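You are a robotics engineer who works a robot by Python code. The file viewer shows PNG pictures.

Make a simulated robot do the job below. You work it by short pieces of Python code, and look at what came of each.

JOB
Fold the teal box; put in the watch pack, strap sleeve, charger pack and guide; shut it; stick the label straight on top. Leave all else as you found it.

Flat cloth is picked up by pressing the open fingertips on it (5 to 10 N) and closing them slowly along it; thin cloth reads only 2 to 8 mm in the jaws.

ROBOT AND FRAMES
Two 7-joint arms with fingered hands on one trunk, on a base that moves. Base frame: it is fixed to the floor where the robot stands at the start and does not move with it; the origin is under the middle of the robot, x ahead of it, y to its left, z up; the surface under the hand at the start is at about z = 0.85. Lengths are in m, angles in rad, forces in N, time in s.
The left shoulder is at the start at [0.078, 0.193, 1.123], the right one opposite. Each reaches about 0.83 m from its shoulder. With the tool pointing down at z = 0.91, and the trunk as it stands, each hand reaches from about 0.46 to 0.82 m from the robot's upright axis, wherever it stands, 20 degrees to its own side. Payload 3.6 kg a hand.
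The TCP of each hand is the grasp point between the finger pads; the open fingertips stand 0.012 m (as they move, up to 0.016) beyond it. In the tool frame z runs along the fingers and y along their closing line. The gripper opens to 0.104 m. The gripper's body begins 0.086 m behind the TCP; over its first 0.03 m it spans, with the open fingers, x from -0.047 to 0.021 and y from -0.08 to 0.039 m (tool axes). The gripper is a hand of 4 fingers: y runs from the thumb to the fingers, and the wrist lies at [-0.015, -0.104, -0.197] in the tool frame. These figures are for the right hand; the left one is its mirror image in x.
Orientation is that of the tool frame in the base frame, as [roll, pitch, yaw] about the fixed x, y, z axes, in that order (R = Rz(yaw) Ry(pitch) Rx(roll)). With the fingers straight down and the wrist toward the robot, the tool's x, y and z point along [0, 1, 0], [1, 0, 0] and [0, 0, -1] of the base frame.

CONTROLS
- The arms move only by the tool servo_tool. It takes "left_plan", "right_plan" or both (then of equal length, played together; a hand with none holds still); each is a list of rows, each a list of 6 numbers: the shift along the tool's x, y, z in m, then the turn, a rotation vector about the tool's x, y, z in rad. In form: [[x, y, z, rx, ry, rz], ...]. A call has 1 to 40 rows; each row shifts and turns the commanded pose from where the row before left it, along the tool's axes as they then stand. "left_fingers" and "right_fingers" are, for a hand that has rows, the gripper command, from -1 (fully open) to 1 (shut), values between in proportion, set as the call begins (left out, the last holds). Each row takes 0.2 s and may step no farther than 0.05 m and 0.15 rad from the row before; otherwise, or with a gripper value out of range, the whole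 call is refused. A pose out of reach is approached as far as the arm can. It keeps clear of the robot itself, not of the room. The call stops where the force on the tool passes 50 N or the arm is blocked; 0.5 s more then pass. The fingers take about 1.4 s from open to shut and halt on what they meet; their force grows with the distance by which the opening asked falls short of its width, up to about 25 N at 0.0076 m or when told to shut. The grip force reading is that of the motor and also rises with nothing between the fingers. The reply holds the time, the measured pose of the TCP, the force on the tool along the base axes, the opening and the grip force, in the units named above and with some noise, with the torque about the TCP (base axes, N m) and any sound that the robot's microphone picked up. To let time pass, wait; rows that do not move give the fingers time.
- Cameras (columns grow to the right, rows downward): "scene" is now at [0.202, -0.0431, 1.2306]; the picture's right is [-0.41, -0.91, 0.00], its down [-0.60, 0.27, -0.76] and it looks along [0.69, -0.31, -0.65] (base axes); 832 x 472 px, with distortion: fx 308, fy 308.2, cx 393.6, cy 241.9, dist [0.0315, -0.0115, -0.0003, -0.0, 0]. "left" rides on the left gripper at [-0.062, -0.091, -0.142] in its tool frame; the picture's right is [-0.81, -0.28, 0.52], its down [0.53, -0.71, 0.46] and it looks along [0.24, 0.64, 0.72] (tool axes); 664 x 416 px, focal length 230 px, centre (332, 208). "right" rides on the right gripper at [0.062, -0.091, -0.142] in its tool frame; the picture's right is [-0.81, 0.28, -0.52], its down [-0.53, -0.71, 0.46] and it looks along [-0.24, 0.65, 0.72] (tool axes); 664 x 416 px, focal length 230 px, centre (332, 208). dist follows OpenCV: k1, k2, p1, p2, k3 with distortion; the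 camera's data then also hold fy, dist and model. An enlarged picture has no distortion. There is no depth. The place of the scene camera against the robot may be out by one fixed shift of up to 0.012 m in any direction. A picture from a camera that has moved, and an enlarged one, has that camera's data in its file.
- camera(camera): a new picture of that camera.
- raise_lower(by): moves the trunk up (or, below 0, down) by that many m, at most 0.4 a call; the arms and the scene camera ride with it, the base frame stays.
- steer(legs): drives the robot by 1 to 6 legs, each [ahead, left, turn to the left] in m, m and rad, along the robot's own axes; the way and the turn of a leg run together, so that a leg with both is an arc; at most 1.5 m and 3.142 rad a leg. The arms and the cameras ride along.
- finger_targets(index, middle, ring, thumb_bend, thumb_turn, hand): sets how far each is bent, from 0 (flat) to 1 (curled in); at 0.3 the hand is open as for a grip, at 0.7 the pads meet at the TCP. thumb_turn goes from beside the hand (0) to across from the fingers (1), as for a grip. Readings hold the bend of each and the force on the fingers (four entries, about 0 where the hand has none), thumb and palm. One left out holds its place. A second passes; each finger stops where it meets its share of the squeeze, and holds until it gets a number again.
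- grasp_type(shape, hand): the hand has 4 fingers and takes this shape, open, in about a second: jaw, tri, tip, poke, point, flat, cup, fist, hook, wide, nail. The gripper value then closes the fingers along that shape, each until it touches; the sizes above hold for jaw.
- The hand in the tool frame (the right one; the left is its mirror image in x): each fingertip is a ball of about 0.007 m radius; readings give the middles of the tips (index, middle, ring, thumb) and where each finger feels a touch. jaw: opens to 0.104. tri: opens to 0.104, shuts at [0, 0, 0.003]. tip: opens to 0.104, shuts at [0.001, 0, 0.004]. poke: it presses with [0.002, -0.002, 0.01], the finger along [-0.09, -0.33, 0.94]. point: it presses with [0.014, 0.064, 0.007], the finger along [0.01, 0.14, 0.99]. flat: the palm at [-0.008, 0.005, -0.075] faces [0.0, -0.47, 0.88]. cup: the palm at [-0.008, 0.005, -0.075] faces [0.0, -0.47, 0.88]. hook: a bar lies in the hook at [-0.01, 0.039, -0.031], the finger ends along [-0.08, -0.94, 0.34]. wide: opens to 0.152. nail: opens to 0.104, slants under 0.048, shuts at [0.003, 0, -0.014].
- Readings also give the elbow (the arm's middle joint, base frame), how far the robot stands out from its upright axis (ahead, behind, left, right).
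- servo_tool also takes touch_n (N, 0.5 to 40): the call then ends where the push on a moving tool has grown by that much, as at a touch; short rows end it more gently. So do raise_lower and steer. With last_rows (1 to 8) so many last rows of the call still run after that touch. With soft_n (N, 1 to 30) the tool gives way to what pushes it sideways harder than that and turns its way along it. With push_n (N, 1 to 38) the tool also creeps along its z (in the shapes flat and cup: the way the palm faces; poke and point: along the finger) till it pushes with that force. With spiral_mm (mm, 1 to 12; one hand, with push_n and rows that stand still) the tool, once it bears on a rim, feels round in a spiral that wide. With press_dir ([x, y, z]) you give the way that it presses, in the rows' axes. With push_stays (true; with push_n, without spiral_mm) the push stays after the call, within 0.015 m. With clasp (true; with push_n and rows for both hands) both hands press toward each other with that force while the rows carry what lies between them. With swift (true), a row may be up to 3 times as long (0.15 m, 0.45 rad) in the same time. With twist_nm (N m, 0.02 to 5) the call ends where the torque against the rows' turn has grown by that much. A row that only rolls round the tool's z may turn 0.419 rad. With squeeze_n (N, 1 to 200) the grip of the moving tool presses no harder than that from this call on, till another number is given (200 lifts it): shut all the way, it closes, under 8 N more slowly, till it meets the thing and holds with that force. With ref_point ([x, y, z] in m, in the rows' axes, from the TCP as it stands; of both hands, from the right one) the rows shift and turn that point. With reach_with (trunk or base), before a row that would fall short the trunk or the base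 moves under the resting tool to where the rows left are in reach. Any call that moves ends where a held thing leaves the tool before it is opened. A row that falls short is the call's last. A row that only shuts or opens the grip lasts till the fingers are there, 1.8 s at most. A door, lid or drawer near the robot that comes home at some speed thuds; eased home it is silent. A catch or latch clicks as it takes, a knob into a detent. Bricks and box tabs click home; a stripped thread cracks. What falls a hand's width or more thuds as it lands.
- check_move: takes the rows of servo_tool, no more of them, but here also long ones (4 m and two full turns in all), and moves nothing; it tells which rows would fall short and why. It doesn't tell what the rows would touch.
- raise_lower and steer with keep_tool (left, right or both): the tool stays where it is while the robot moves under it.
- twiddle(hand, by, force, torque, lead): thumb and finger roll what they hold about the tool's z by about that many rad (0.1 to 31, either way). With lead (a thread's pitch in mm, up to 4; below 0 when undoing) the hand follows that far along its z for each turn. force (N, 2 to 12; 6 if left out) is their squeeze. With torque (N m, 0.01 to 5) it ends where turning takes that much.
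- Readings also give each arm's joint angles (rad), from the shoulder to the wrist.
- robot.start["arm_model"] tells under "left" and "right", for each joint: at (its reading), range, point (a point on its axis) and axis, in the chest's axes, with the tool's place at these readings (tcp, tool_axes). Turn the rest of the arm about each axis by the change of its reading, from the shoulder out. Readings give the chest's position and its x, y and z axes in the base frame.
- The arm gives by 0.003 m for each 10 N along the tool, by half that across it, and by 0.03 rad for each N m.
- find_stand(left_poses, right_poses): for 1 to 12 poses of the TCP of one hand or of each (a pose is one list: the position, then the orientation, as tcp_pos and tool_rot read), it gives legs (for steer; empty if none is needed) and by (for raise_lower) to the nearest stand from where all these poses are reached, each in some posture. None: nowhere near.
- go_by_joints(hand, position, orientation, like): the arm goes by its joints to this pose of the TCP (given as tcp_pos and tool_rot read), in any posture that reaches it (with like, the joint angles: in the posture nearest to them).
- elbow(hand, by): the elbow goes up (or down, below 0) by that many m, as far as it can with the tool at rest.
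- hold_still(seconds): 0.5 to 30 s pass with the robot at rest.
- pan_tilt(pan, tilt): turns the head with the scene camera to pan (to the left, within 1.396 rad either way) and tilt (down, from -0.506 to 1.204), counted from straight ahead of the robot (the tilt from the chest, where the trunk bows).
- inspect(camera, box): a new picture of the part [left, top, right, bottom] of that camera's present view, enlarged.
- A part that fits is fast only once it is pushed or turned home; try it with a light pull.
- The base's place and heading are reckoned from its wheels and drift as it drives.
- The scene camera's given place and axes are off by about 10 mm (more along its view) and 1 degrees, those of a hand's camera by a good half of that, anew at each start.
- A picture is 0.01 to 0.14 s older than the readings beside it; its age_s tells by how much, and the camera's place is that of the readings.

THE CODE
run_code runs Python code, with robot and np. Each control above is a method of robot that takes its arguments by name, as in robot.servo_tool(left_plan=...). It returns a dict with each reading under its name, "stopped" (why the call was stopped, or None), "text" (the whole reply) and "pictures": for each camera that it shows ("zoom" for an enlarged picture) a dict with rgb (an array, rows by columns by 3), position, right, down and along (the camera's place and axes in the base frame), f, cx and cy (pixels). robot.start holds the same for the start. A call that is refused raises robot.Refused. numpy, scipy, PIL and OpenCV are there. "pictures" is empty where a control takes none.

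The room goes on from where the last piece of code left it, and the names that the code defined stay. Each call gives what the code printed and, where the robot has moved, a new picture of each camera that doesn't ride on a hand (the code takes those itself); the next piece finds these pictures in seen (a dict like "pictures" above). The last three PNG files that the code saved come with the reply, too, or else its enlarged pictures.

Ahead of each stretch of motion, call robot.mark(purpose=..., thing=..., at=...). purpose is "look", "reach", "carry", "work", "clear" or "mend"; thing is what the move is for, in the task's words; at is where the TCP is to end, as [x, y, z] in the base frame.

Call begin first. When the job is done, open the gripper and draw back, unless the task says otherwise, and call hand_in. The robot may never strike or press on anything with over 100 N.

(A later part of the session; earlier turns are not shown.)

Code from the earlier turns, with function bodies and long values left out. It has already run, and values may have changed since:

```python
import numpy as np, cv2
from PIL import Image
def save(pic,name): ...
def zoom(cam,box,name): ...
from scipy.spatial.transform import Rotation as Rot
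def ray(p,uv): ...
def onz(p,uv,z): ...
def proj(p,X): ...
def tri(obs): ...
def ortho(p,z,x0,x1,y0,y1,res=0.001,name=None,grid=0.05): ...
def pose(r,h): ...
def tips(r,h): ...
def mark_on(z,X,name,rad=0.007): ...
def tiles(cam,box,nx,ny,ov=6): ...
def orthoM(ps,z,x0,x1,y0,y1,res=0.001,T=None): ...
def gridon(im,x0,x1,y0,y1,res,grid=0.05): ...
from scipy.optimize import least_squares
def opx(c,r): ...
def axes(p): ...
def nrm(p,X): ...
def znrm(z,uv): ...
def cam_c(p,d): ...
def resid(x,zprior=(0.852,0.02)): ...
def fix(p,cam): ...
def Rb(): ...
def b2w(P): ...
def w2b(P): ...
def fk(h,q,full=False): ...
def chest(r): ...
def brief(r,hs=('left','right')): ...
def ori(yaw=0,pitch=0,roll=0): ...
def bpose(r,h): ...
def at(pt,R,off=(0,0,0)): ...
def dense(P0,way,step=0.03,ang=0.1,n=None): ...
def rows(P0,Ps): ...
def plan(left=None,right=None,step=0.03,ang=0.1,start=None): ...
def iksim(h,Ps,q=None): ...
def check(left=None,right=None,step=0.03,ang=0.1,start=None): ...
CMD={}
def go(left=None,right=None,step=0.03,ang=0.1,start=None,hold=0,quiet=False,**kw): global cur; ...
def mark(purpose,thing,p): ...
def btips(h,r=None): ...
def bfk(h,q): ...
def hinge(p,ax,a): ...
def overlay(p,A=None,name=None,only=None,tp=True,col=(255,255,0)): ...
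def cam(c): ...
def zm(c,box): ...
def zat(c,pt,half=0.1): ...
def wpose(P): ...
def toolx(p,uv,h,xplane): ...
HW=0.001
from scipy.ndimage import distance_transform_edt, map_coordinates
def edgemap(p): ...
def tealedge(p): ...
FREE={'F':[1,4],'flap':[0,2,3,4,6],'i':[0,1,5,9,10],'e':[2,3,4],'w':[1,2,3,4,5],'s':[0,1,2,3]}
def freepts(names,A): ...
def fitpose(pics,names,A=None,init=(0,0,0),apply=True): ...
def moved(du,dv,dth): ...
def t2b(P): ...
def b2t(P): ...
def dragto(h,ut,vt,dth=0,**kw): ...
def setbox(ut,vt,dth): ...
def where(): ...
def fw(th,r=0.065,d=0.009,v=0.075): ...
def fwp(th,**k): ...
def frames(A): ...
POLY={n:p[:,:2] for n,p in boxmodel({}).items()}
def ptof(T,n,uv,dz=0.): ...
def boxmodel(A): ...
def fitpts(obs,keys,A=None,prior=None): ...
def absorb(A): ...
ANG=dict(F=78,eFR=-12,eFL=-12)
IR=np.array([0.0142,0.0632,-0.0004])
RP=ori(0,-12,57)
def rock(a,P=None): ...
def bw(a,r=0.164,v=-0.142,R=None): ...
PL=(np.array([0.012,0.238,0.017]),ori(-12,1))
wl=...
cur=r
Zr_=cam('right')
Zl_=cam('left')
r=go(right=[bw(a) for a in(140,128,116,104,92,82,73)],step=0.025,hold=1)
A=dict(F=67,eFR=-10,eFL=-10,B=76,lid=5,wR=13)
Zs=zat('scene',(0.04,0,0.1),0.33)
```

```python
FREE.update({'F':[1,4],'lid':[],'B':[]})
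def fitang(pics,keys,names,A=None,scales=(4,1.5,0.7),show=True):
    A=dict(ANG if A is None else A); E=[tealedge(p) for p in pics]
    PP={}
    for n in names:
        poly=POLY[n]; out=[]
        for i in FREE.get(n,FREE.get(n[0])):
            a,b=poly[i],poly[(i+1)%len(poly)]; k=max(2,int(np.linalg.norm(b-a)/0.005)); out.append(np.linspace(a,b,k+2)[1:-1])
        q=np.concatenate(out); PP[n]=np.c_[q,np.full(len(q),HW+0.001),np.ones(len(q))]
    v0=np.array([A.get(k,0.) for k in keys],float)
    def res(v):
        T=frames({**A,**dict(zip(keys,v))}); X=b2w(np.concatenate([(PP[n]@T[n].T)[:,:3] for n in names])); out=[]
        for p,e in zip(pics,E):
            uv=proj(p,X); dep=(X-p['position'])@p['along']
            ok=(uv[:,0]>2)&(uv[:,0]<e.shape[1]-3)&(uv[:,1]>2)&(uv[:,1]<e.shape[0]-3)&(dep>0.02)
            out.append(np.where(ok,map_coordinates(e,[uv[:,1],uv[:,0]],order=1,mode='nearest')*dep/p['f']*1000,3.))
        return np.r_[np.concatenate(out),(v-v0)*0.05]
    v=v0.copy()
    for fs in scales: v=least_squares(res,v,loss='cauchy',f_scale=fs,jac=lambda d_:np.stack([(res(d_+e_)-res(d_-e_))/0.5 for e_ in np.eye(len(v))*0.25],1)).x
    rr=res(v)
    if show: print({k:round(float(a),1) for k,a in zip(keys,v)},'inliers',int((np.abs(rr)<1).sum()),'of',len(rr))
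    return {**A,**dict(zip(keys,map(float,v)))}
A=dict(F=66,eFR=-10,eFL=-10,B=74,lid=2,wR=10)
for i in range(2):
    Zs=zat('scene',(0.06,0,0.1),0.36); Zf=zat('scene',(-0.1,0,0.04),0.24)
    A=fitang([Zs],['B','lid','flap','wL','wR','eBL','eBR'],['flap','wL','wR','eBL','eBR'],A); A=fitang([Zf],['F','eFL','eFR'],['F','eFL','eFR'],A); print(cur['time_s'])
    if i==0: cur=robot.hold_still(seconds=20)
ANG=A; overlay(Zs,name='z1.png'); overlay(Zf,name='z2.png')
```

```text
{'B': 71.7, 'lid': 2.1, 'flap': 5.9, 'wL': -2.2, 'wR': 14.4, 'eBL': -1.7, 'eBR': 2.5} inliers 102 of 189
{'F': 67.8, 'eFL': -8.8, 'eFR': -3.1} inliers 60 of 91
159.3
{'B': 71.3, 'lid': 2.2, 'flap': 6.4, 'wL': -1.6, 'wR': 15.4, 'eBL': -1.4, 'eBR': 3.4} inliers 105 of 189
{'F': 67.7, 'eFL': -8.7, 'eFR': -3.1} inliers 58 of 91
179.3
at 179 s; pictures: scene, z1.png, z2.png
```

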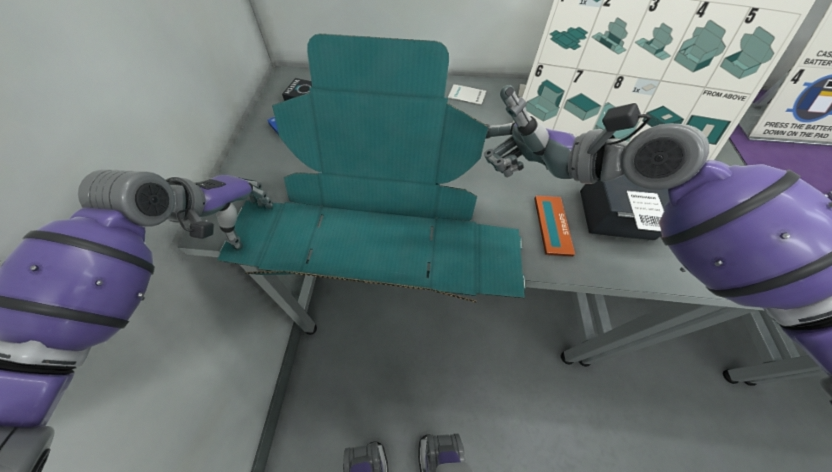

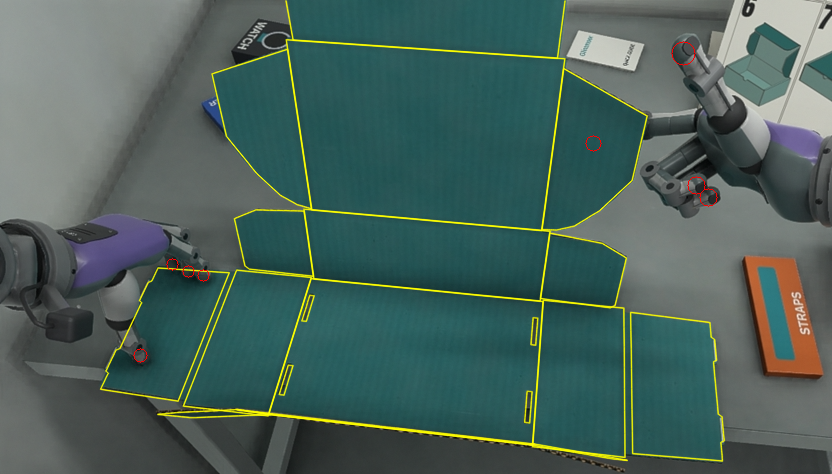

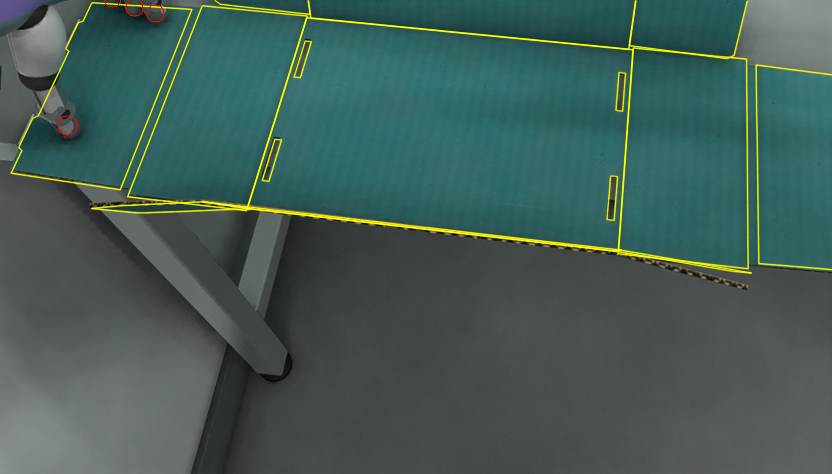

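```python
def ear(name,e,wall,r=0.04,s=0.056,d=0.008):
    m=1 if name[1]=='B' else -1; sg=1 if name[2]=='L' else -1
    T=frames({name[1]:wall,name:e}); return ptof(T,name,(m*(0.0765+r),sg*(0.115+s)),-d)
RE=ori(0,-12,52)
w0=[at((0.128,-0.172,0.145),RP,IR),at(ear('eBR',-10,72,r=0.075),RE,IR),at(ear('eBR',-6,72,r=0.042),RE,IR)]
w1=[at(ear('eBR',e,b,r=r_),ori(0,p_,ro),IR) for e,b,r_,p_,ro in((10,75,.042,-12,52),(30,78,.04,-12,52),(50,78,.038,-12,52),(70,76,.036,-12,50),(90,74,.034,-10,50),(110,72,.032,-8,48),(130,70,.03,-6,46))]
w2=[at(ear('eBR',e,b,r=r_),ori(0,p_,ro),IR) for e,b,r_,p_,ro in((142,69,.03,-5,45),(153,68,.03,-4,45))]
print(np.array([w[0]+w[1]@IR for w in w0+w1+w2])); check(right=w0+w1+w2)
mark('reach','teal box back right ear',w0[-1][0]); r=go(right=w0,step=0.025)
mark('work','teal box back right ear',w1[-1][0]); r=go(right=w1,step=0.012,hold=1); print(r.get('right_touch')); brief(r,['left'])
ANG.update(eFR=-13,eBR=128,B=70)
Zs=zat('scene',(0.04,-0.06,0.04),0.2); overlay(Zs,name='z1.png'); overlay(cam('left'),name='z2.png')
```

```text
[[ 0.128  -0.172   0.145 ]
 [ 0.1164 -0.1688  0.0669]
 [ 0.1026 -0.1699  0.0367]
 [ 0.0856 -0.1715  0.042 ]
 [ 0.0642 -0.1675  0.0445]
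 [ 0.0475 -0.1571  0.046 ]
 [ 0.0368 -0.1417  0.048 ]
 [ 0.032  -0.123   0.0491]
 [ 0.0337 -0.1034  0.0485]
 [ 0.0416 -0.0851  0.0456]
 [ 0.0492 -0.0758  0.0436]
 [ 0.0576 -0.0687  0.041 ]]
right 16 rows; sim q [ 0.12  0.42 -0.35  2.04  0.47 -0.82  0.93] err 0.0 elbow end [-0.318 -0.42   0.144] v range [-0.523 -0.42 ] min w 0.144 wrist [-0.096 -0.236  0.167]
every row is in reach
right 
right tcp(b) [ 0.0386 -0.1881  0.0315] F(b) [1.8 0.4 0.4] gap 0.1389 ff [0.4, 0.1, 0.0, 0.1, 0.1, 0.1] elbow(b) [-0.27  -0.504  0.202] q [0.199, 0.777, -0.284, 1.766, 1.375, -0.656, 0.438]
right tcp(b) [-0.0205 -0.0997  0.0417] F(b) [-0.2 -0.4  0.3] gap 0.1389 ff [0.8, 0.0, 0.0, 0.0, 0.1, 0.1] elbow(b) [-0.324 -0.438  0.154] q [0.063, 0.489, -0.304, 2.1, 0.562, -0.817, 0.913]
[[0.0186, 0.0679, 0.0045], None, None, None]
left tcp(b) [0.0132 0.24   0.0134] F(b) [-1.2 -1.1 18.3] gap 0.0844 ff [0.0, 9.9, 0.0, 0.0, 8.5, 0.0] elbow(b) [-0.38   0.267  0.193] q [0.506, 0.637, -0.291, 1.635, 0.799, -1.044, -0.197]
at 185 s; pictures: scene, z1.png, z2.png
```

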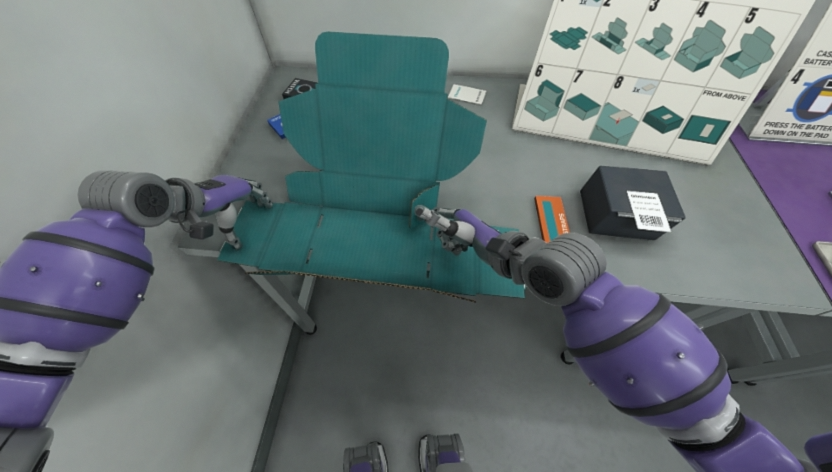

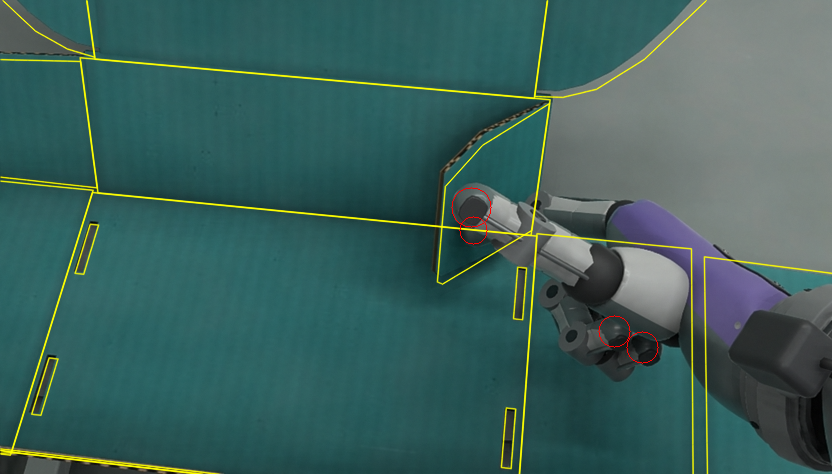

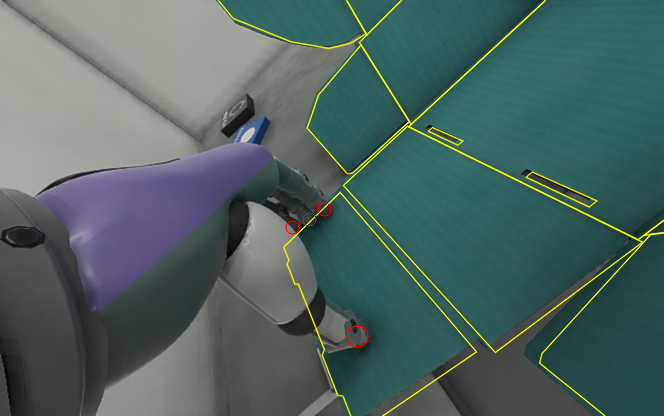

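```python
w2=[at(ear('eBR',e,b,r=r_),ori(0,p_,ro),IR) for e,b,r_,p_,ro in((141,67,.029,-5,45),(151,66,.028,-4,45))]
r=go(right=w2,step=0.006,hold=1); print(r.get('right_touch'))
Zs=zat('scene',(0.04,-0.06,0.04),0.2); overlay(Zs,dict(ANG,eBR=153,B=66),name='z1.png')
w3=[at(ear('eBR',e,b,r=r_),ori(0,p_,ro),IR) for e,b,r_,p_,ro in((130,68,.032,-6,46),(108,70,.036,-8,48),(88,70,.04,-8,48),(70,70,.045,-8,48))]
mark('clear','teal box back right ear',w3[-1][0]); r=go(right=w3,step=0.02,hold=1); print(r.get('right_touch'))
Zs=zat('scene',(0.04,-0.06,0.04),0.2); overlay(Zs,dict(ANG,eBR=82,B=68),name='z2.png')
Zw=zat('scene',(0.06,0,0.1),0.36); fitpose([Zw],['iL','iR','s-1R','s1L','s-1L'],A={}); where(); ANG=fitang([Zw],['B','lid','wL','wR','eBL'],['flap','wL','wR','eBL'],dict(ANG,flap=2,B=69))
```

```text
right tcp(b) [-0.006  -0.0836  0.0328] F(b) [-0.4 -0.5  0.7] gap 0.1386 ff [0.7, 0.0, 0.0, 0.0, 0.0, 0.1] elbow(b) [-0.32  -0.416  0.142] q [0.106, 0.419, -0.333, 2.042, 0.476, -0.817, 0.913]
[[0.0101, 0.0691, 0.0051], None, None, None]
right tcp(b) [-0.0166 -0.1562  0.0559] F(b) [ 0.5 -0.5 -0.2] gap 0.1386 ff [0.0, 0.0, 0.1, 0.0, 0.0, 0.1] elbow(b) [-0.318 -0.498  0.191] q [0.005, 0.7, -0.208, 2.107, 0.859, -0.723, 0.834]
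None
fit du,dv,deg [ 0.0001  0.0005 -0.4528] inliers 63 of 116
box in table frame [-0.1305 -0.001 ] -1.81
{'B': 55.5, 'lid': 2.4, 'wL': 46.0, 'wR': 9.2, 'eBL': 1.3} inliers 74 of 163
at 188 s; pictures: scene, z1.png, z2.png
```

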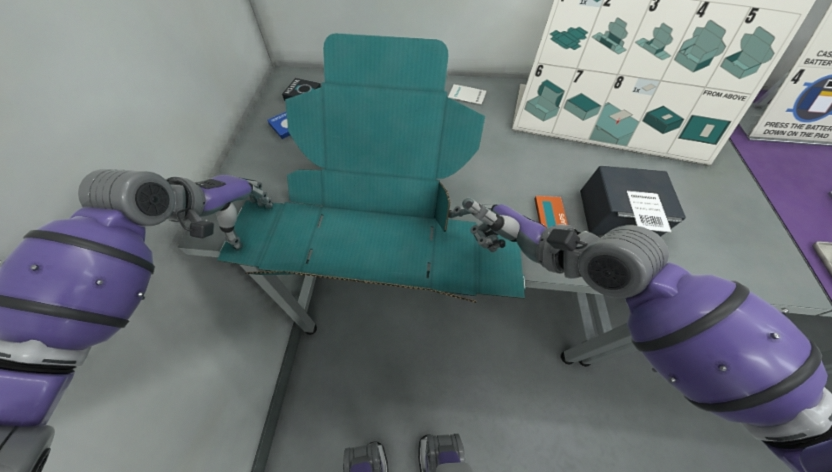

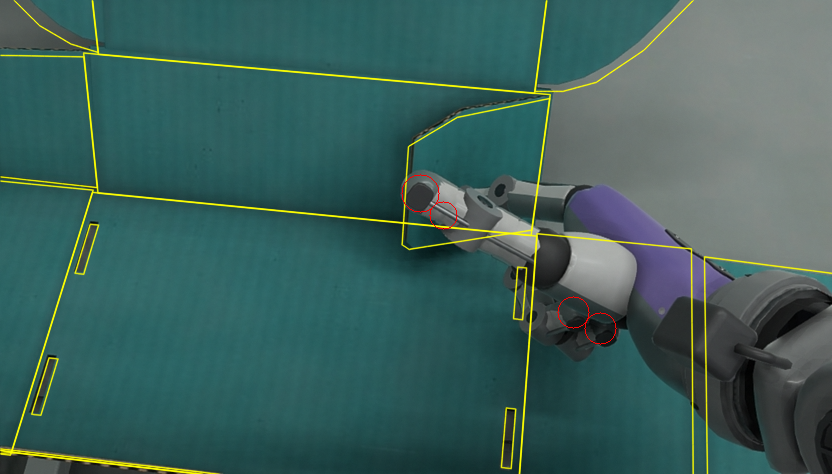

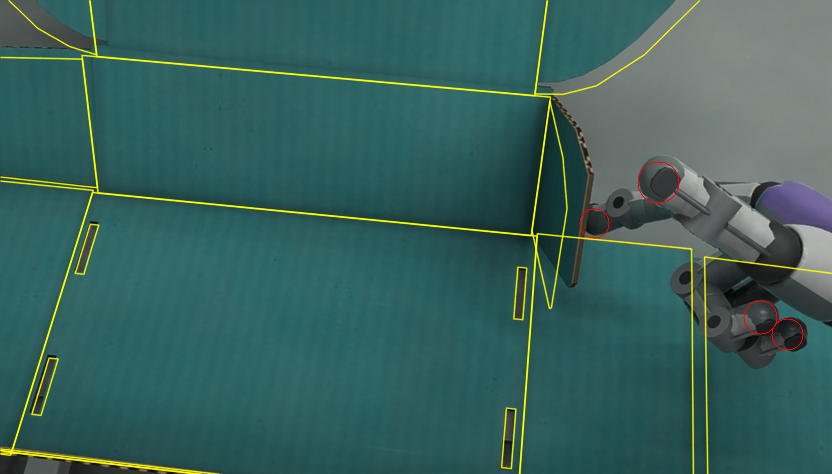

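```python
Zl_=cam('left')
obs=[(Zs,'eBR',(.137,-.187),(591,173)),(Zs,'eBR',(.083,-.187),(576,283)),(Zs,'eBR',(.153,-.115),(552,95)),(Zs,'eBR',(.149,-.163),(582,133))]
A=fitpts(obs,['B','eBR'],dict(ANG,B=58,eBR=75,wL=0)); A=fitang([Zw],['B','lid','wR','eBL'],['flap','wL','wR','eBL'],A)
ANG=A; overlay(Zs,name='z1.png'); overlay(Zw,name='z2.png')
Zq=zat('left',(0.06,-0.12,0.05),0.1); overlay(Zq,name='z3.png')
```

```text
{'B': (57.8, 0.5), 'eBR': (73.7, 0.6)} res mm [ 0.8  0.4 -0.1  0.8 -0.9 -1.6 -1.  -1. ]
{'B': 56.6, 'lid': 2.0, 'wR': 4.9, 'eBL': 0.7} inliers 91 of 162
at 188 s; pictures: z1.png, z2.png, z3.png
```

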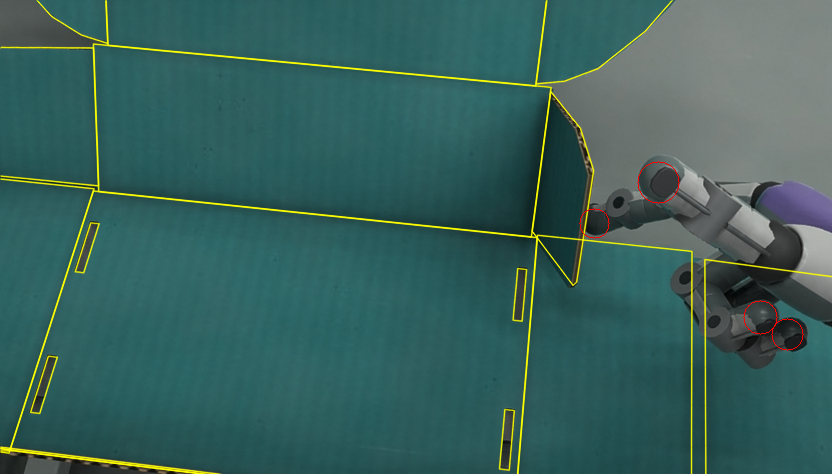

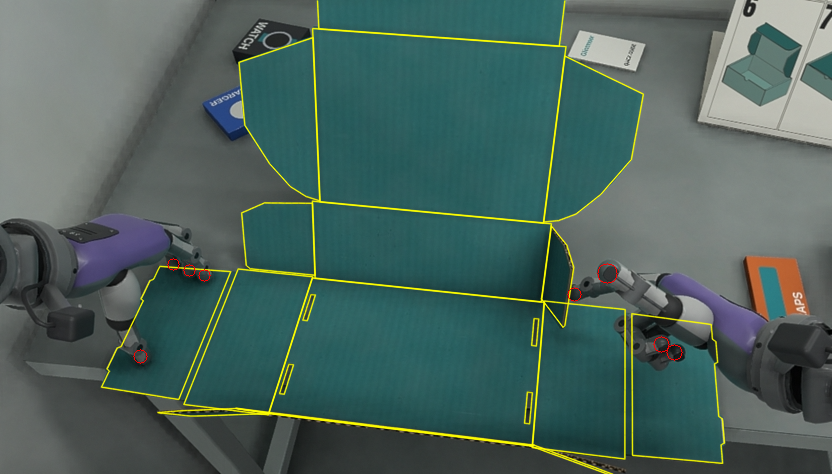

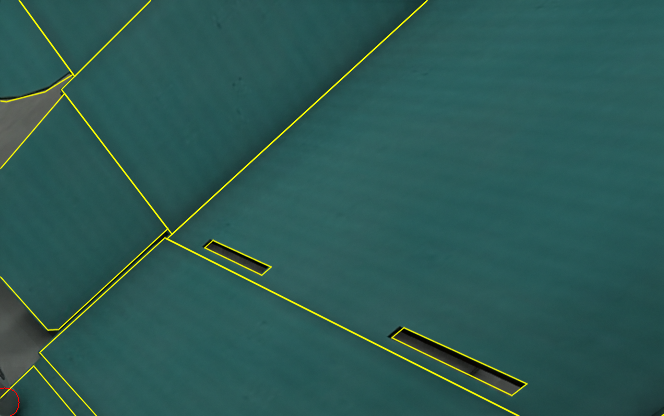

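```python
ANG.update(B=57,eBR=74,wL=0,wR=8,eBL=0,flap=1)
w2=[at(ear('eBR',e,b,r=r_),ori(0,p_,ro),IR) for e,b,r_,p_,ro in((85,57,.034,-8,48),(105,57,.03,-7,47),(125,57,.028,-5,46),(143,56,.026,-3,45),(157,55,.026,-1,45),(169,54,.026,0,45))]
print(np.array([w[0]+w[1]@IR for w in w2]))
mark('work','teal box back right ear',w2[-1][0]); r=go(right=w2,step=0.015,hold=1); print(r.get('right_touch'),btips('right')[0])
Zs=zat('scene',(0.05,-0.06,0.04),0.17); overlay(Zs,dict(ANG,eBR=169,B=54),name='z1.png')
Zw=zat('scene',(0.06,0,0.1),0.36); A=fitang([Zw],['B'],['flap','wL','wR','eBL'],dict(ANG,B=54)); save(cam('right'),'z2.png')
```

```text
[[ 0.0488 -0.1279  0.0595]
 [ 0.0457 -0.1082  0.0567]
 [ 0.0494 -0.0894  0.052 ]
 [ 0.0578 -0.0751  0.045 ]
 [ 0.0675 -0.0666  0.0391]
 [ 0.0768 -0.0616  0.0329]]
right tcp(b) [ 0.0108 -0.0716  0.0218] F(b) [-0.8 -0.3 -0.5] gap 0.1387 ff [0.7, 0.1, 0.0, 0.0, 0.0, 0.1] elbow(b) [-0.321 -0.397  0.131] q [0.119, 0.328, -0.339, 1.974, 0.354, -0.766, 0.925]
[[0.0095, 0.0686, 0.0052], None, None, None] [ 0.0724 -0.0615  0.0314]
{'B': 52.6} inliers 64 of 159
at 191 s; pictures: scene, z1.png, z2.png
```

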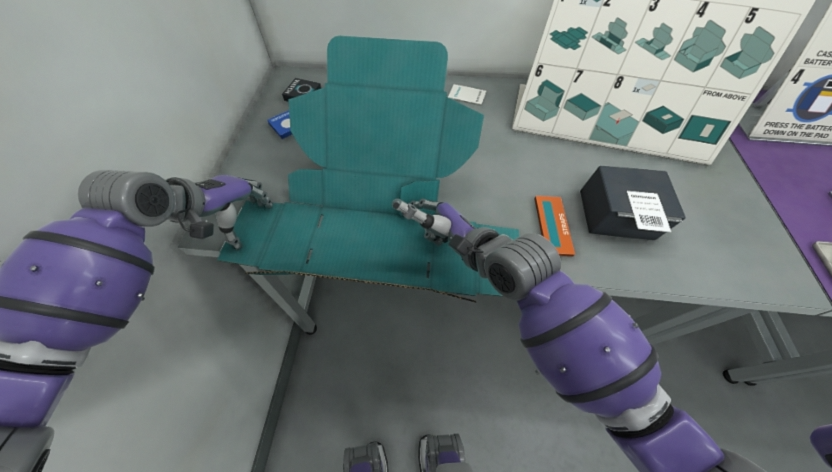

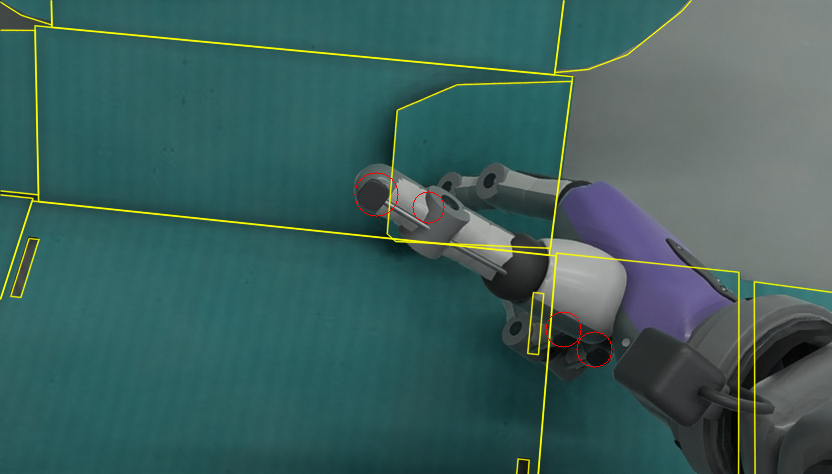

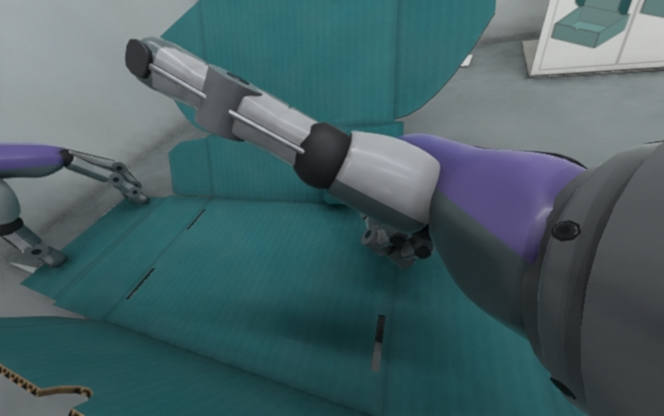

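```python
c=robot.check_move(right_plan=[[0]*6],left_plan=[[0]*6]); 
for k,v in c.items():
    if 'fingertips' in k: print(k,w2b(np.array(v)))
print(btips('right'),btips('left'))
r=robot.hold_still(seconds=0.5); cur=r; print(btips('right')); print(CMD['right'][0]+CMD['right'][1]@IR)
print(np.degrees(Rot.from_matrix(bpose(cur,'right')[1].T@CMD['right'][1]).as_rotvec()))
```

```text
left fingertips at the last pose, as now bent (base frame) [[ 0.0566  0.2228 -0.001 ]
 [ 0.0595  0.24   -0.001 ]
 [ 0.0629  0.2553  0.003 ]
 [-0.0416  0.2489 -0.001 ]]
right fingertips at the last pose, as now bent (base frame) [[ 0.0748 -0.0622  0.032 ]
 [ 0.0046 -0.1199  0.056 ]
 [ 0.0029 -0.1337  0.048 ]
 [-0.0164 -0.0519  0.155 ]]
[[ 0.0724 -0.0615  0.0314]
 [ 0.0038 -0.1199  0.0549]
 [ 0.0012 -0.1326  0.0478]
 [-0.0173 -0.0517  0.1539]] [[ 0.0589  0.2231  0.0094]
 [ 0.0624  0.2397  0.0098]
 [ 0.0655  0.2558  0.0137]
 [-0.0392  0.2497  0.0084]]
[[ 0.0724 -0.0619  0.0319]
 [ 0.0039 -0.1204  0.0554]
 [ 0.0014 -0.1331  0.0483]
 [-0.0173 -0.0523  0.1544]]
[ 0.0768 -0.0616  0.0329]
[-0.0333 -0.0345 -0.0579]
at 192 s; pictures: scene
```

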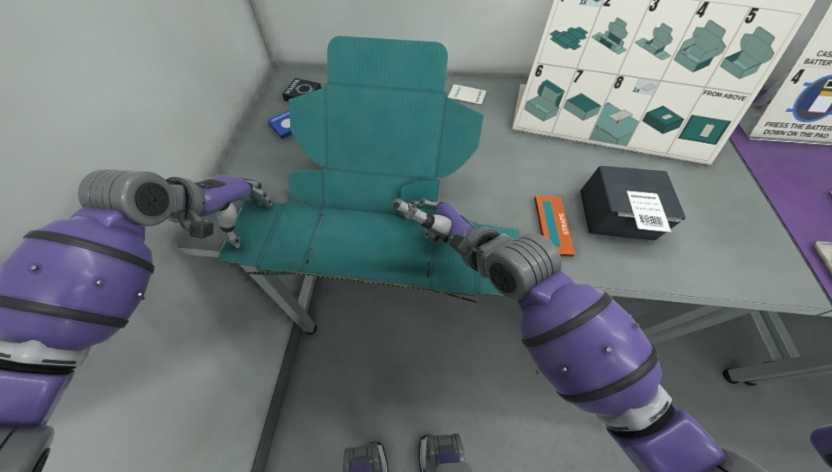

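```python
def _ct(h,row):
    c=robot.check_move(**{h+'_plan':[row]}); return np.array([v for k,v in c.items() if k.startswith(h+' fingertips')][0])
def aim(h):
    t0=_ct(h,[0]*6); ex=(_ct(h,[1.,0,0,0,0,0])-t0).mean(0); ey=(_ct(h,[0,1.,0,0,0,0])-t0).mean(0)
    M=np.stack([ex,ey,np.cross(ex,ey)],1); U,_,V=np.linalg.svd(M); R=U@V
    p=(t0-np.array(cur[h+'_fingertips'])@R.T).mean(0); return w2b(p),Rb().T@R
import time; t_=time.time()
for h in('left','right'):
    a=aim(h); m=bpose(cur,h); print(a[0]-m[0],np.degrees(Rot.from_matrix(m[1].T@a[1]).as_rotvec()))
print(time.time()-t_)
def mv(left=None,right=None,**kw):
    "go, starting from the commanded pose"
    s={}
    for h,w in(('left',left),('right',right)):
        if w is not None:
            a=aim(h); m=bpose(cur,h)
            assert np.linalg.norm(a[0]-m[0])<0.03 and Rot.from_matrix(m[1].T@a[1]).magnitude()<0.15,(a,m)
            s[h]=a
    return go(left,right,start=s,**kw)
```

```text
[-0.0025 -0.0007 -0.0104] [ 0.4361 -0.441  -0.2882]
[ 0.0014 -0.0001  0.0002] [-0.0578 -0.1388  0.0586]
4.715611934661865
at 192 s; pictures: scene
```

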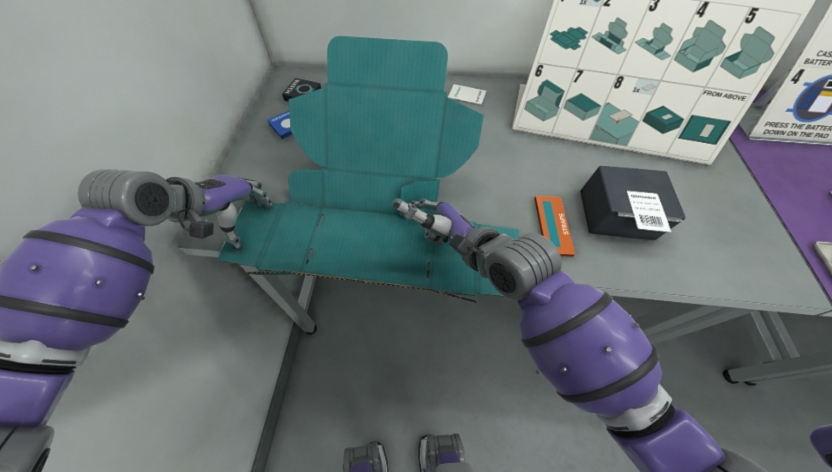

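```python
def aim(h):
    R=bpose(cur,h)[1]; t0=w2b(_ct(h,[0]*6)); return (t0-np.array(cur[h+'_fingertips'])@R.T).mean(0),R
mark('work','teal box back right ear',at(ear('eBR',171,52,r=.026),ori(0,0,45),IR)[0])
r=mv(right=[at(ear('eBR',171,52,r=.026),ori(0,0,45),IR)],step=0.004,hold=1); print(r.get('right_touch'),btips('right')[0])
w3=[at(ear('eBR',e,b,r=r_),ori(0,p_,ro),IR) for e,b,r_,p_,ro in((145,53,.028,-3,46),(120,53,.032,-6,48),(95,53,.038,-8,50),(70,53,.045,-10,53))]
w3+=[at((0.10,-0.185,0.08),RP,IR),at((0.175,-0.2,0.105),RP,IR),at((0.198,-0.185,0.11),RP,IR),bw(44,v=-0.148)]
mark('reach','teal box back wall',w3[-1][0]); r=mv(right=w3,step=0.025)
Zs=zat('scene',(0.05,-0.06,0.04),0.17); overlay(Zs,dict(ANG,eBR=86,B=52),name='z1.png')
mark('work','teal box back wall',bw(87)[0]); r=mv(right=[bw(a,v=-0.148) for a in(55,66,77,87)],step=0.022,hold=1); print(r.get('right_touch'))
Zs=zat('scene',(0.05,-0.06,0.04),0.17); overlay(Zs,dict(ANG,eBR=86,B=87),name='z2.png')
mark('clear','teal box back wall',at((0.13,-0.215,0.15),RP,IR)[0]); r=mv(right=[bw(a,v=-0.148) for a in(78,68)]+[at((0.14,-0.205,0.15),RP,IR)],step=0.02)
Zw=zat('scene',(0.06,0,0.1),0.36); ANG=fitang([Zw],['B','wR'],['flap','wL','wR','eBL'],dict(ANG,B=70,eBR=86)); overlay(Zw,name='z3.png')
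```

```text
right tcp(b) [ 0.0149 -0.0711  0.0216] F(b) [-0.6  0.   0.7] gap 0.1387 ff [0.7, 0.1, 0.1, 0.1, 0.0, 0.0] elbow(b) [-0.319 -0.394  0.133] q [0.131, 0.328, -0.34, 1.958, 0.36, -0.764, 0.922]
[[0.01, 0.0679, 0.0055], None, None, None] [ 0.0764 -0.061   0.0312]
right tcp(b) [ 0.1339 -0.168   0.1093] F(b) [-0.6  0.8 -0.5] gap 0.1387 ff [0.0, 0.0, 0.0, 0.1, 0.0, 0.0] elbow(b) [-0.189 -0.476  0.217] q [0.557, 0.74, -0.351, 1.585, 1.485, -0.794, 0.475]
right tcp(b) [ 0.0239 -0.166   0.1602] F(b) [0.4 0.3 0.4] gap 0.1388 ff [0.4, 0.1, 0.0, 0.0, 0.0, 0.0] elbow(b) [-0.253 -0.546  0.25 ] q [0.202, 0.97, -0.211, 2.119, 1.286, -0.677, 0.894]
None
right tcp(b) [ 0.0782 -0.223   0.1451] F(b) [0.2 0.7 0.4] gap 0.1387 ff [0.0, 0.0, 0.0, 0.0, 0.1, 0.1] elbow(b) [-0.239 -0.542  0.254] q [0.278, 0.969, -0.169, 1.838, 1.628, -0.742, 0.508]
{'B': 63.3, 'wR': 9.0} inliers 82 of 160
at 201 s; pictures: scene, z1.png, z2.png, z3.png
```

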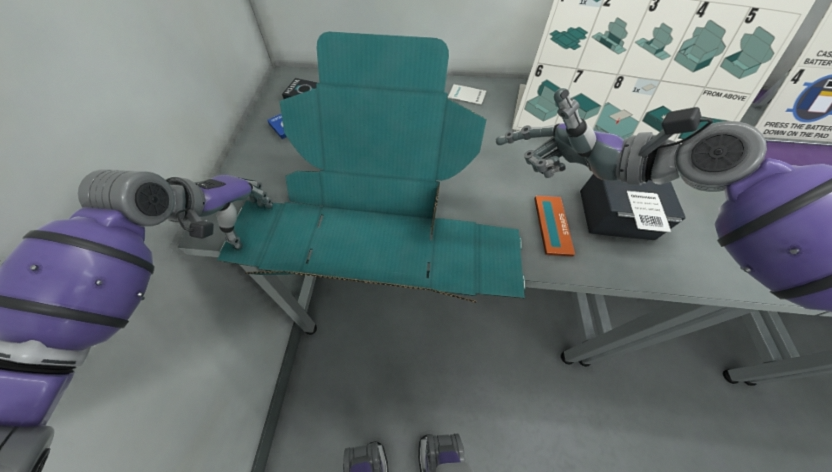

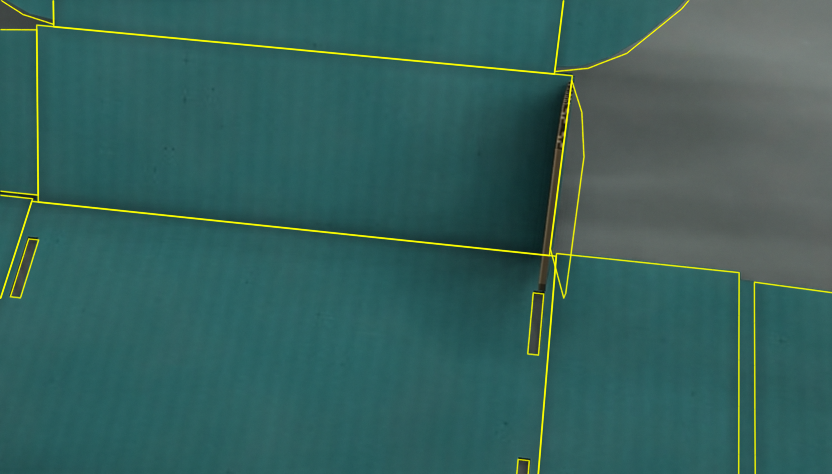

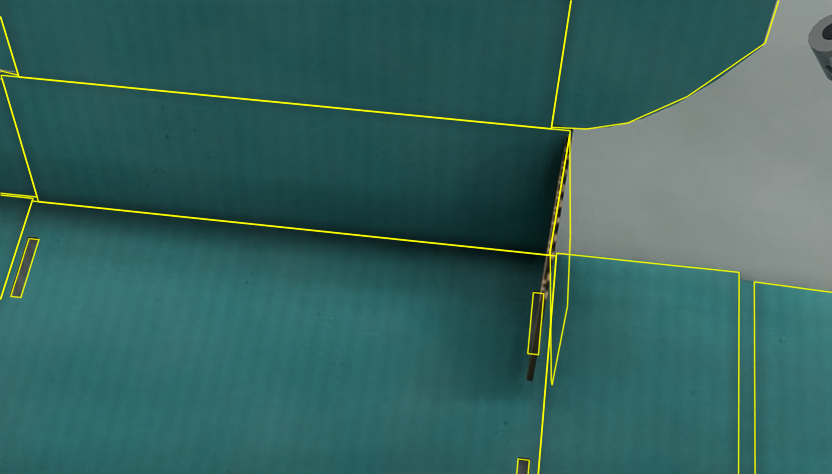

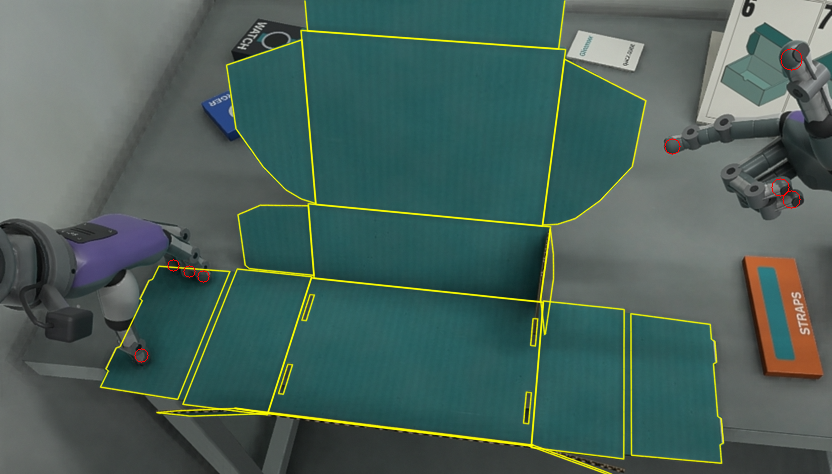

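```python
ANG.update(B=63,eBR=94,F=67,eFR=-13,eFL=-9)
RV=ori(70,-12)
pl,Rl=bpose(cur,'left')
wl=[(pl+np.array([0,-0.003,0.03]),ori(-10,1)),(np.array([-0.03,0.2,0.085]),ori(-6,0)),(np.array([-0.07,0.11,0.11]),ori(-2,0)),(np.array([-0.078,0.05,0.095]),ori(0,0)),(np.array([-0.074,0.045,0.05]),ori(0,0)),(np.array([-0.06,0.045,0.026]),ori(0,0)),(np.array([-0.051,0.045,0.018]),ori(0,0))]
wr=[at((0.03,-0.225,0.15),ori(25,-12,35),IR),at((-0.10,-0.19,0.13),ori(60,-12,8),IR),at((-0.135,-0.168,0.09),RV,IR),at((-0.132,-0.165,0.052),RV,IR)]
check(left=wl,right=wr+[at(ear('eFR',e,85,r=.05,s=.052),RV,IR) for e in range(-10,160,24)])
```

```text
left 28 rows; sim q [ 0.33  0.41 -0.6   2.11  0.1  -1.34  0.5 ] err 0.0002 elbow end [-0.405  0.188  0.144] v range [0.188 0.274] min w 0.144 wrist [-0.156  0.06   0.215]
right 28 rows; sim q [ 0.62  0.68 -0.73  2.2   0.8  -1.48  0.01] err 0.0401 elbow end [-0.18  -0.451  0.203] v range [-0.595 -0.451] min w 0.203 wrist [-0.069 -0.195  0.28 ]
right hand would fall short: row 6, 7 (row 6: joint 4 at its end (1 is at the shoulder); short by 0.049 m and 0.209 rad; another posture of the arm reaches the last pose; with reach_with the robot looks for a place from which the rows are in reach)
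left
at 201 s; pictures: scene
```

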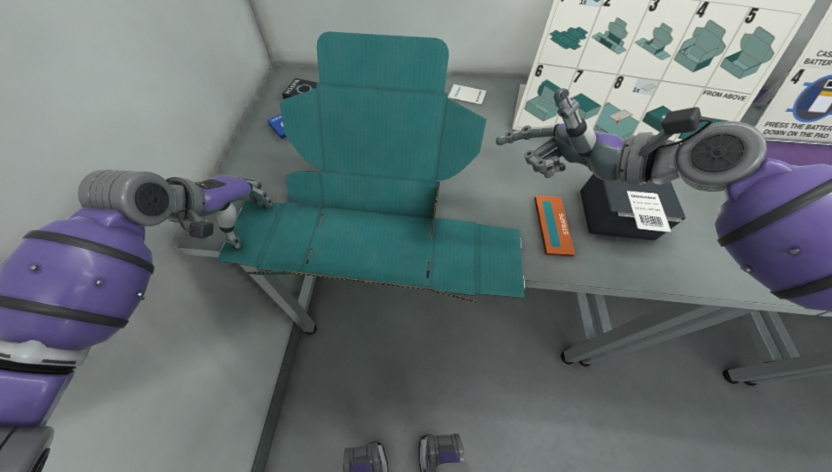

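```python
RV=ori(92,-10)
wr=[at((0.04,-0.225,0.15),ori(40,-12,30),IR),at((-0.07,-0.19,0.125),ori(82,-10,5),IR),at((-0.128,-0.168,0.095),RV,IR),at((-0.128,-0.165,0.052),RV,IR)]
we=[at(ear('eFR',e,85,r=.05,s=.052),RV,IR) for e in range(-14,160,17)]
check(left=wl,right=wr+we)
P0,Ps=plan(right=wr+we); print(np.round([s[0] for s in iksim('right',Ps['right'])][::2],2))
```

```text
left 34 rows; sim q [ 0.33  0.41 -0.6   2.11  0.1  -1.34  0.5 ] err 0.0002 elbow end [-0.405  0.188  0.144] v range [0.188 0.274] min w 0.144 wrist [-0.155  0.06   0.215]
right 34 rows; sim q [ 0.72  0.68 -0.74  2.03  1.06 -1.42 -0.46] err 0.0003 elbow end [-0.158 -0.447  0.216] v range [-0.564 -0.447] min w 0.216 wrist [-0.019 -0.201  0.276]
every row is in reach
left 
[[ 0.29  1.   -0.17  1.84  1.67 -0.8   0.43]
 [ 0.33  1.05 -0.18  1.84  1.71 -0.93  0.3 ]
 [ 0.38  1.09 -0.2   1.84  1.73 -1.04  0.19]
 [ 0.43  1.13 -0.24  1.86  1.72 -1.15  0.1 ]
 [ 0.48  1.16 -0.27  1.9   1.7  -1.25  0.02]
 [ 0.49  1.16 -0.3   1.97  1.66 -1.27 -0.08]
 [ 0.5   1.16 -0.32  2.05  1.6  -1.29 -0.17]
 [ 0.51  1.15 -0.36  2.13  1.54 -1.3  -0.25]
 [ 0.51  1.15 -0.39  2.22  1.47 -1.32 -0.33]
 [ 0.48  1.14 -0.44  2.32  1.37 -1.31 -0.38]
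 [ 0.42  1.12 -0.51  2.42  1.23 -1.28 -0.4 ]
 [ 0.36  1.07 -0.57  2.34  1.13 -1.22 -0.46]
 [ 0.46  1.02 -0.57  2.2   1.2  -1.26 -0.56]
 [ 0.56  0.95 -0.59  2.1   1.23 -1.31 -0.61]
 [ 0.65  0.86 -0.63  2.02  1.21 -1.36 -0.61]
 [ 0.71  0.77 -0.67  1.98  1.16 -1.4  -0.57]
 [ 0.73  0.7  -0.72  2.    1.09 -1.42 -0.5 ]]
at 201 s; pictures: scene
```

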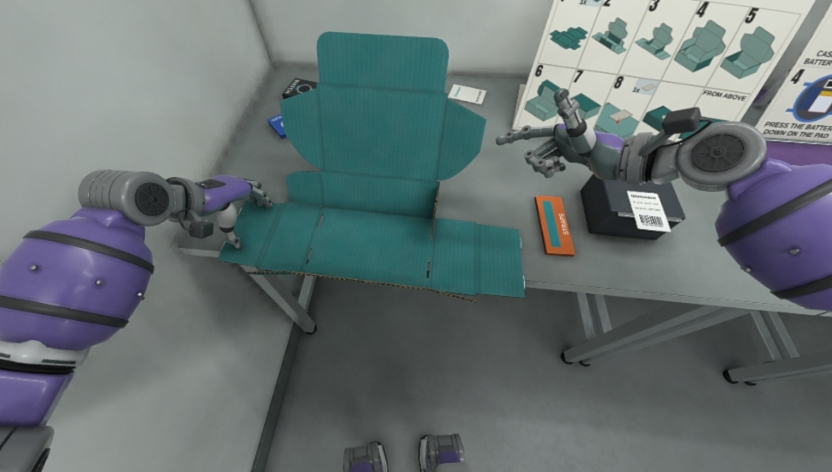

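```python
pl,Rl=bpose(cur,'left')
def toolgrid(p,h,xplane,name,res=0.00025):
    P,R=pose(cur,h); ys=np.arange(-0.11,0.10,res); zs=np.arange(-0.15,0.02,res); Z,Y=np.meshgrid(zs,ys,indexing='ij')
    X=np.stack([np.full(Y.size,xplane),Y.ravel(),Z.ravel()],1)@R.T+P; uv=proj(p,X).reshape(*Y.shape,2).astype(np.float32)
    im=cv2.remap(np.asarray(p['rgb']).astype(np.uint8),uv[...,0],uv[...,1],cv2.INTER_LINEAR).copy()
    for y in np.arange(-0.1,0.1,0.02):
        j=int((y+0.11)/res); cv2.putText(im,'%.2f'%y,(j-18,12),0,0.4,(255,255,0),1)
        for z in np.arange(-0.14,0.02,0.02):
            i=int((z+0.15)/res); cv2.drawMarker(im,(j,i),(255,255,0),cv2.MARKER_CROSS,6,1); cv2.putText(im,'%.2f'%z,(0,i+4),0,0.4,(255,255,0),1)
    Image.fromarray(im).save(name)
toolgrid(zat('scene',pl+np.array([-0.01,0,0.06]),0.16),'left',0.0,'z1.png'); print(cur['left_fingertips'],cur['left_bend'])
```

```text
[[-0.0062, 0.0503, 0.0041], [0.0108, 0.0503, 0.0038], [0.0272, 0.0502, 0.0001], [0.0001, -0.0495, 0.0026]] [0.37, 0.37, 0.37, 0.37, 0.98]
at 201 s; pictures: z1.png
```

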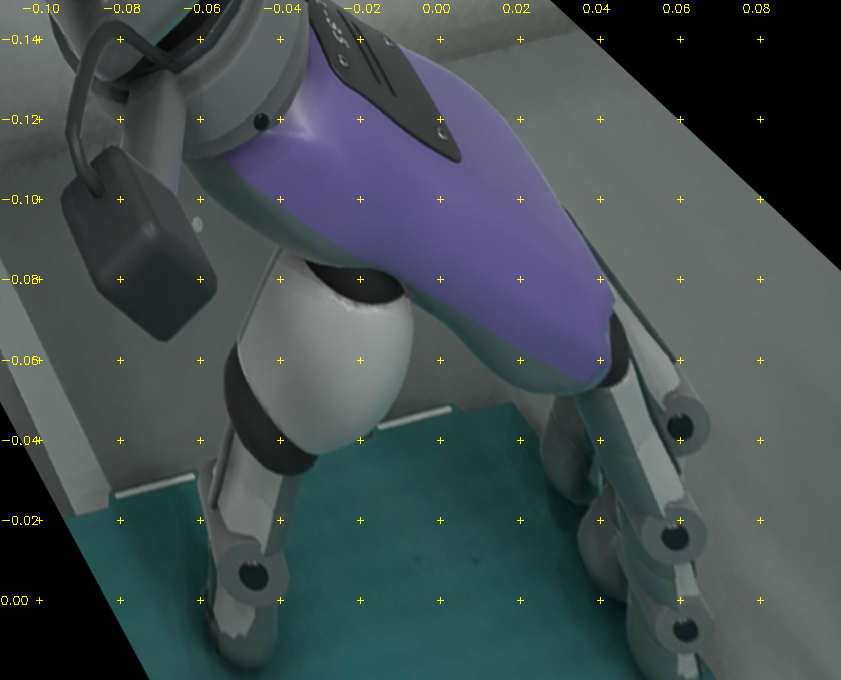

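```python
ML=np.array([0.0106,0.0589,0.0047])
R10=ori(0,10)
wl=[(pl+np.array([0,-0.003,0.03]),ori(-10,1)),at((0.025,0.21,0.085),ori(-6,3),ML),at((-0.02,0.12,0.125),ori(-2,7),ML),at((-0.035,0.06,0.112),R10,ML),at((-0.032,0.056,0.06),R10,ML),at((-0.022,0.056,0.026),R10,ML),at((-0.02,0.056,0.014),R10,ML)]
mark('reach','teal box base and front wall',wl[-1][0])
r=mv(left=wl,right=wr[:3],step=0.025,left_fingers=-1)
r=robot.servo_tool(left_plan=[[0]*6]*3,push_n=8,push_stays=True); cur=r; brief(r,['left'])
pl,Rl=bpose(cur,'left'); tip=btips('left')[1]
mark('work','teal box front wall',at(tip,ori(0,-12),ML)[0])
r=go(left=[at(tip,ori(0,p_),ML) for p_ in(2,-5,-12)],ang=0.06,push_n=10,push_stays=True,hold=1); print(btips('left'),r.get('left_touch'))
Zs=zat('scene',(-0.03,-0.03,0.04),0.26); fitpose([Zs],['iL','iR','s-1R','s1R'],A={}); where(); overlay(Zs,dict(ANG,F=82),name='z1.png'); overlay(cam('right'),dict(ANG,F=82),name='z2.png')
```

```text
left tcp(b) [-0.0781  0.0442  0.011 ] F(b) [-1.7  0.6 -0.2] gap 0.0986 ff [0.1, 0.0, 0.1, 0.0, 0.0, 0.0] elbow(b) [-0.473  0.178  0.14 ] q [0.099, 0.433, -0.541, 2.197, -0.073, -1.098, 0.508]
right tcp(b) [-0.1129 -0.2294  0.1055] F(b) [-0.  -0.2  0. ] gap 0.1387 ff [0.1, 0.0, 0.0, 0.0, 0.0, 0.0] elbow(b) [-0.216 -0.557  0.293] q [0.422, 1.119, -0.503, 2.426, 1.236, -1.279, -0.407]
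left tcp(b) [-0.0759  0.0454  0.0027] F(b) [-1.6  0.3  2.5] gap 0.0987 ff [0.1, 2.9, 0.0, 0.0, 0.4, 0.1] elbow(b) [-0.474  0.18   0.14 ] q [0.093, 0.429, -0.543, 2.171, -0.089, -1.061, 0.511]
left tcp(b) [-0.0699  0.0438  0.025 ] F(b) [-3.5  0.1 15.9] gap 0.0973 ff [0.0, 15.9, 0.0, 0.1, 0.0, 0.1] elbow(b) [-0.387  0.17   0.137] q [0.375, 0.33, -0.545, 2.101, 0.176, -1.585, 0.417]
[[-0.0134  0.0381  0.0124]
 [-0.0141  0.0554  0.0104]
 [-0.0119  0.0725  0.0144]
 [-0.1282  0.0432  0.0342]] [None, [0.0082, 0.0609, 0.0125], None, None]
fit du,dv,deg [-0.0016  0.      0.3687] inliers 49 of 102
box in table frame [-0.1321 -0.001 ] -1.44
at 210 s; pictures: scene, z1.png, z2.png
```

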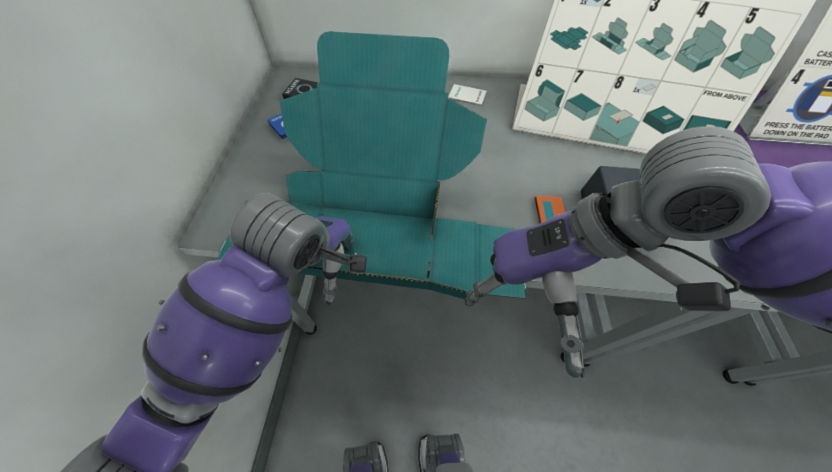

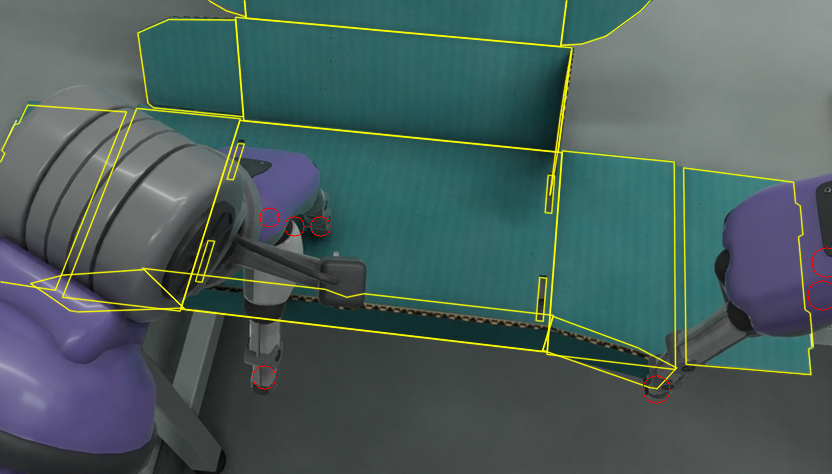

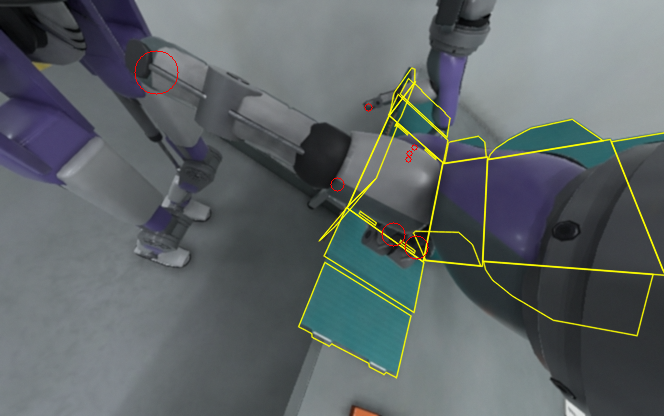

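```python
save(zat('scene',(-0.09,0.04,0.07),0.07),'z1.png'); Zl_=cam('left'); overlay(Zl_,dict(ANG,F=77),name='z2.png'); save(zat('right',(-0.09,0.04,0.07),0.09),'z3.png')
ANG=fitpts([(Zs,'F',(-.155,-.115),(555,328)),(Zs,'eFR',(-.149,-.163),(641,353))],['F','eFR'],dict(ANG,F=77))
```

```text
{'F': (76.7, 0.7), 'eFR': (-8.0, 1.7)} res mm [-1.8  0.  -1.5 -0.2]
at 213 s; pictures: z1.png, z2.png, z3.png
```

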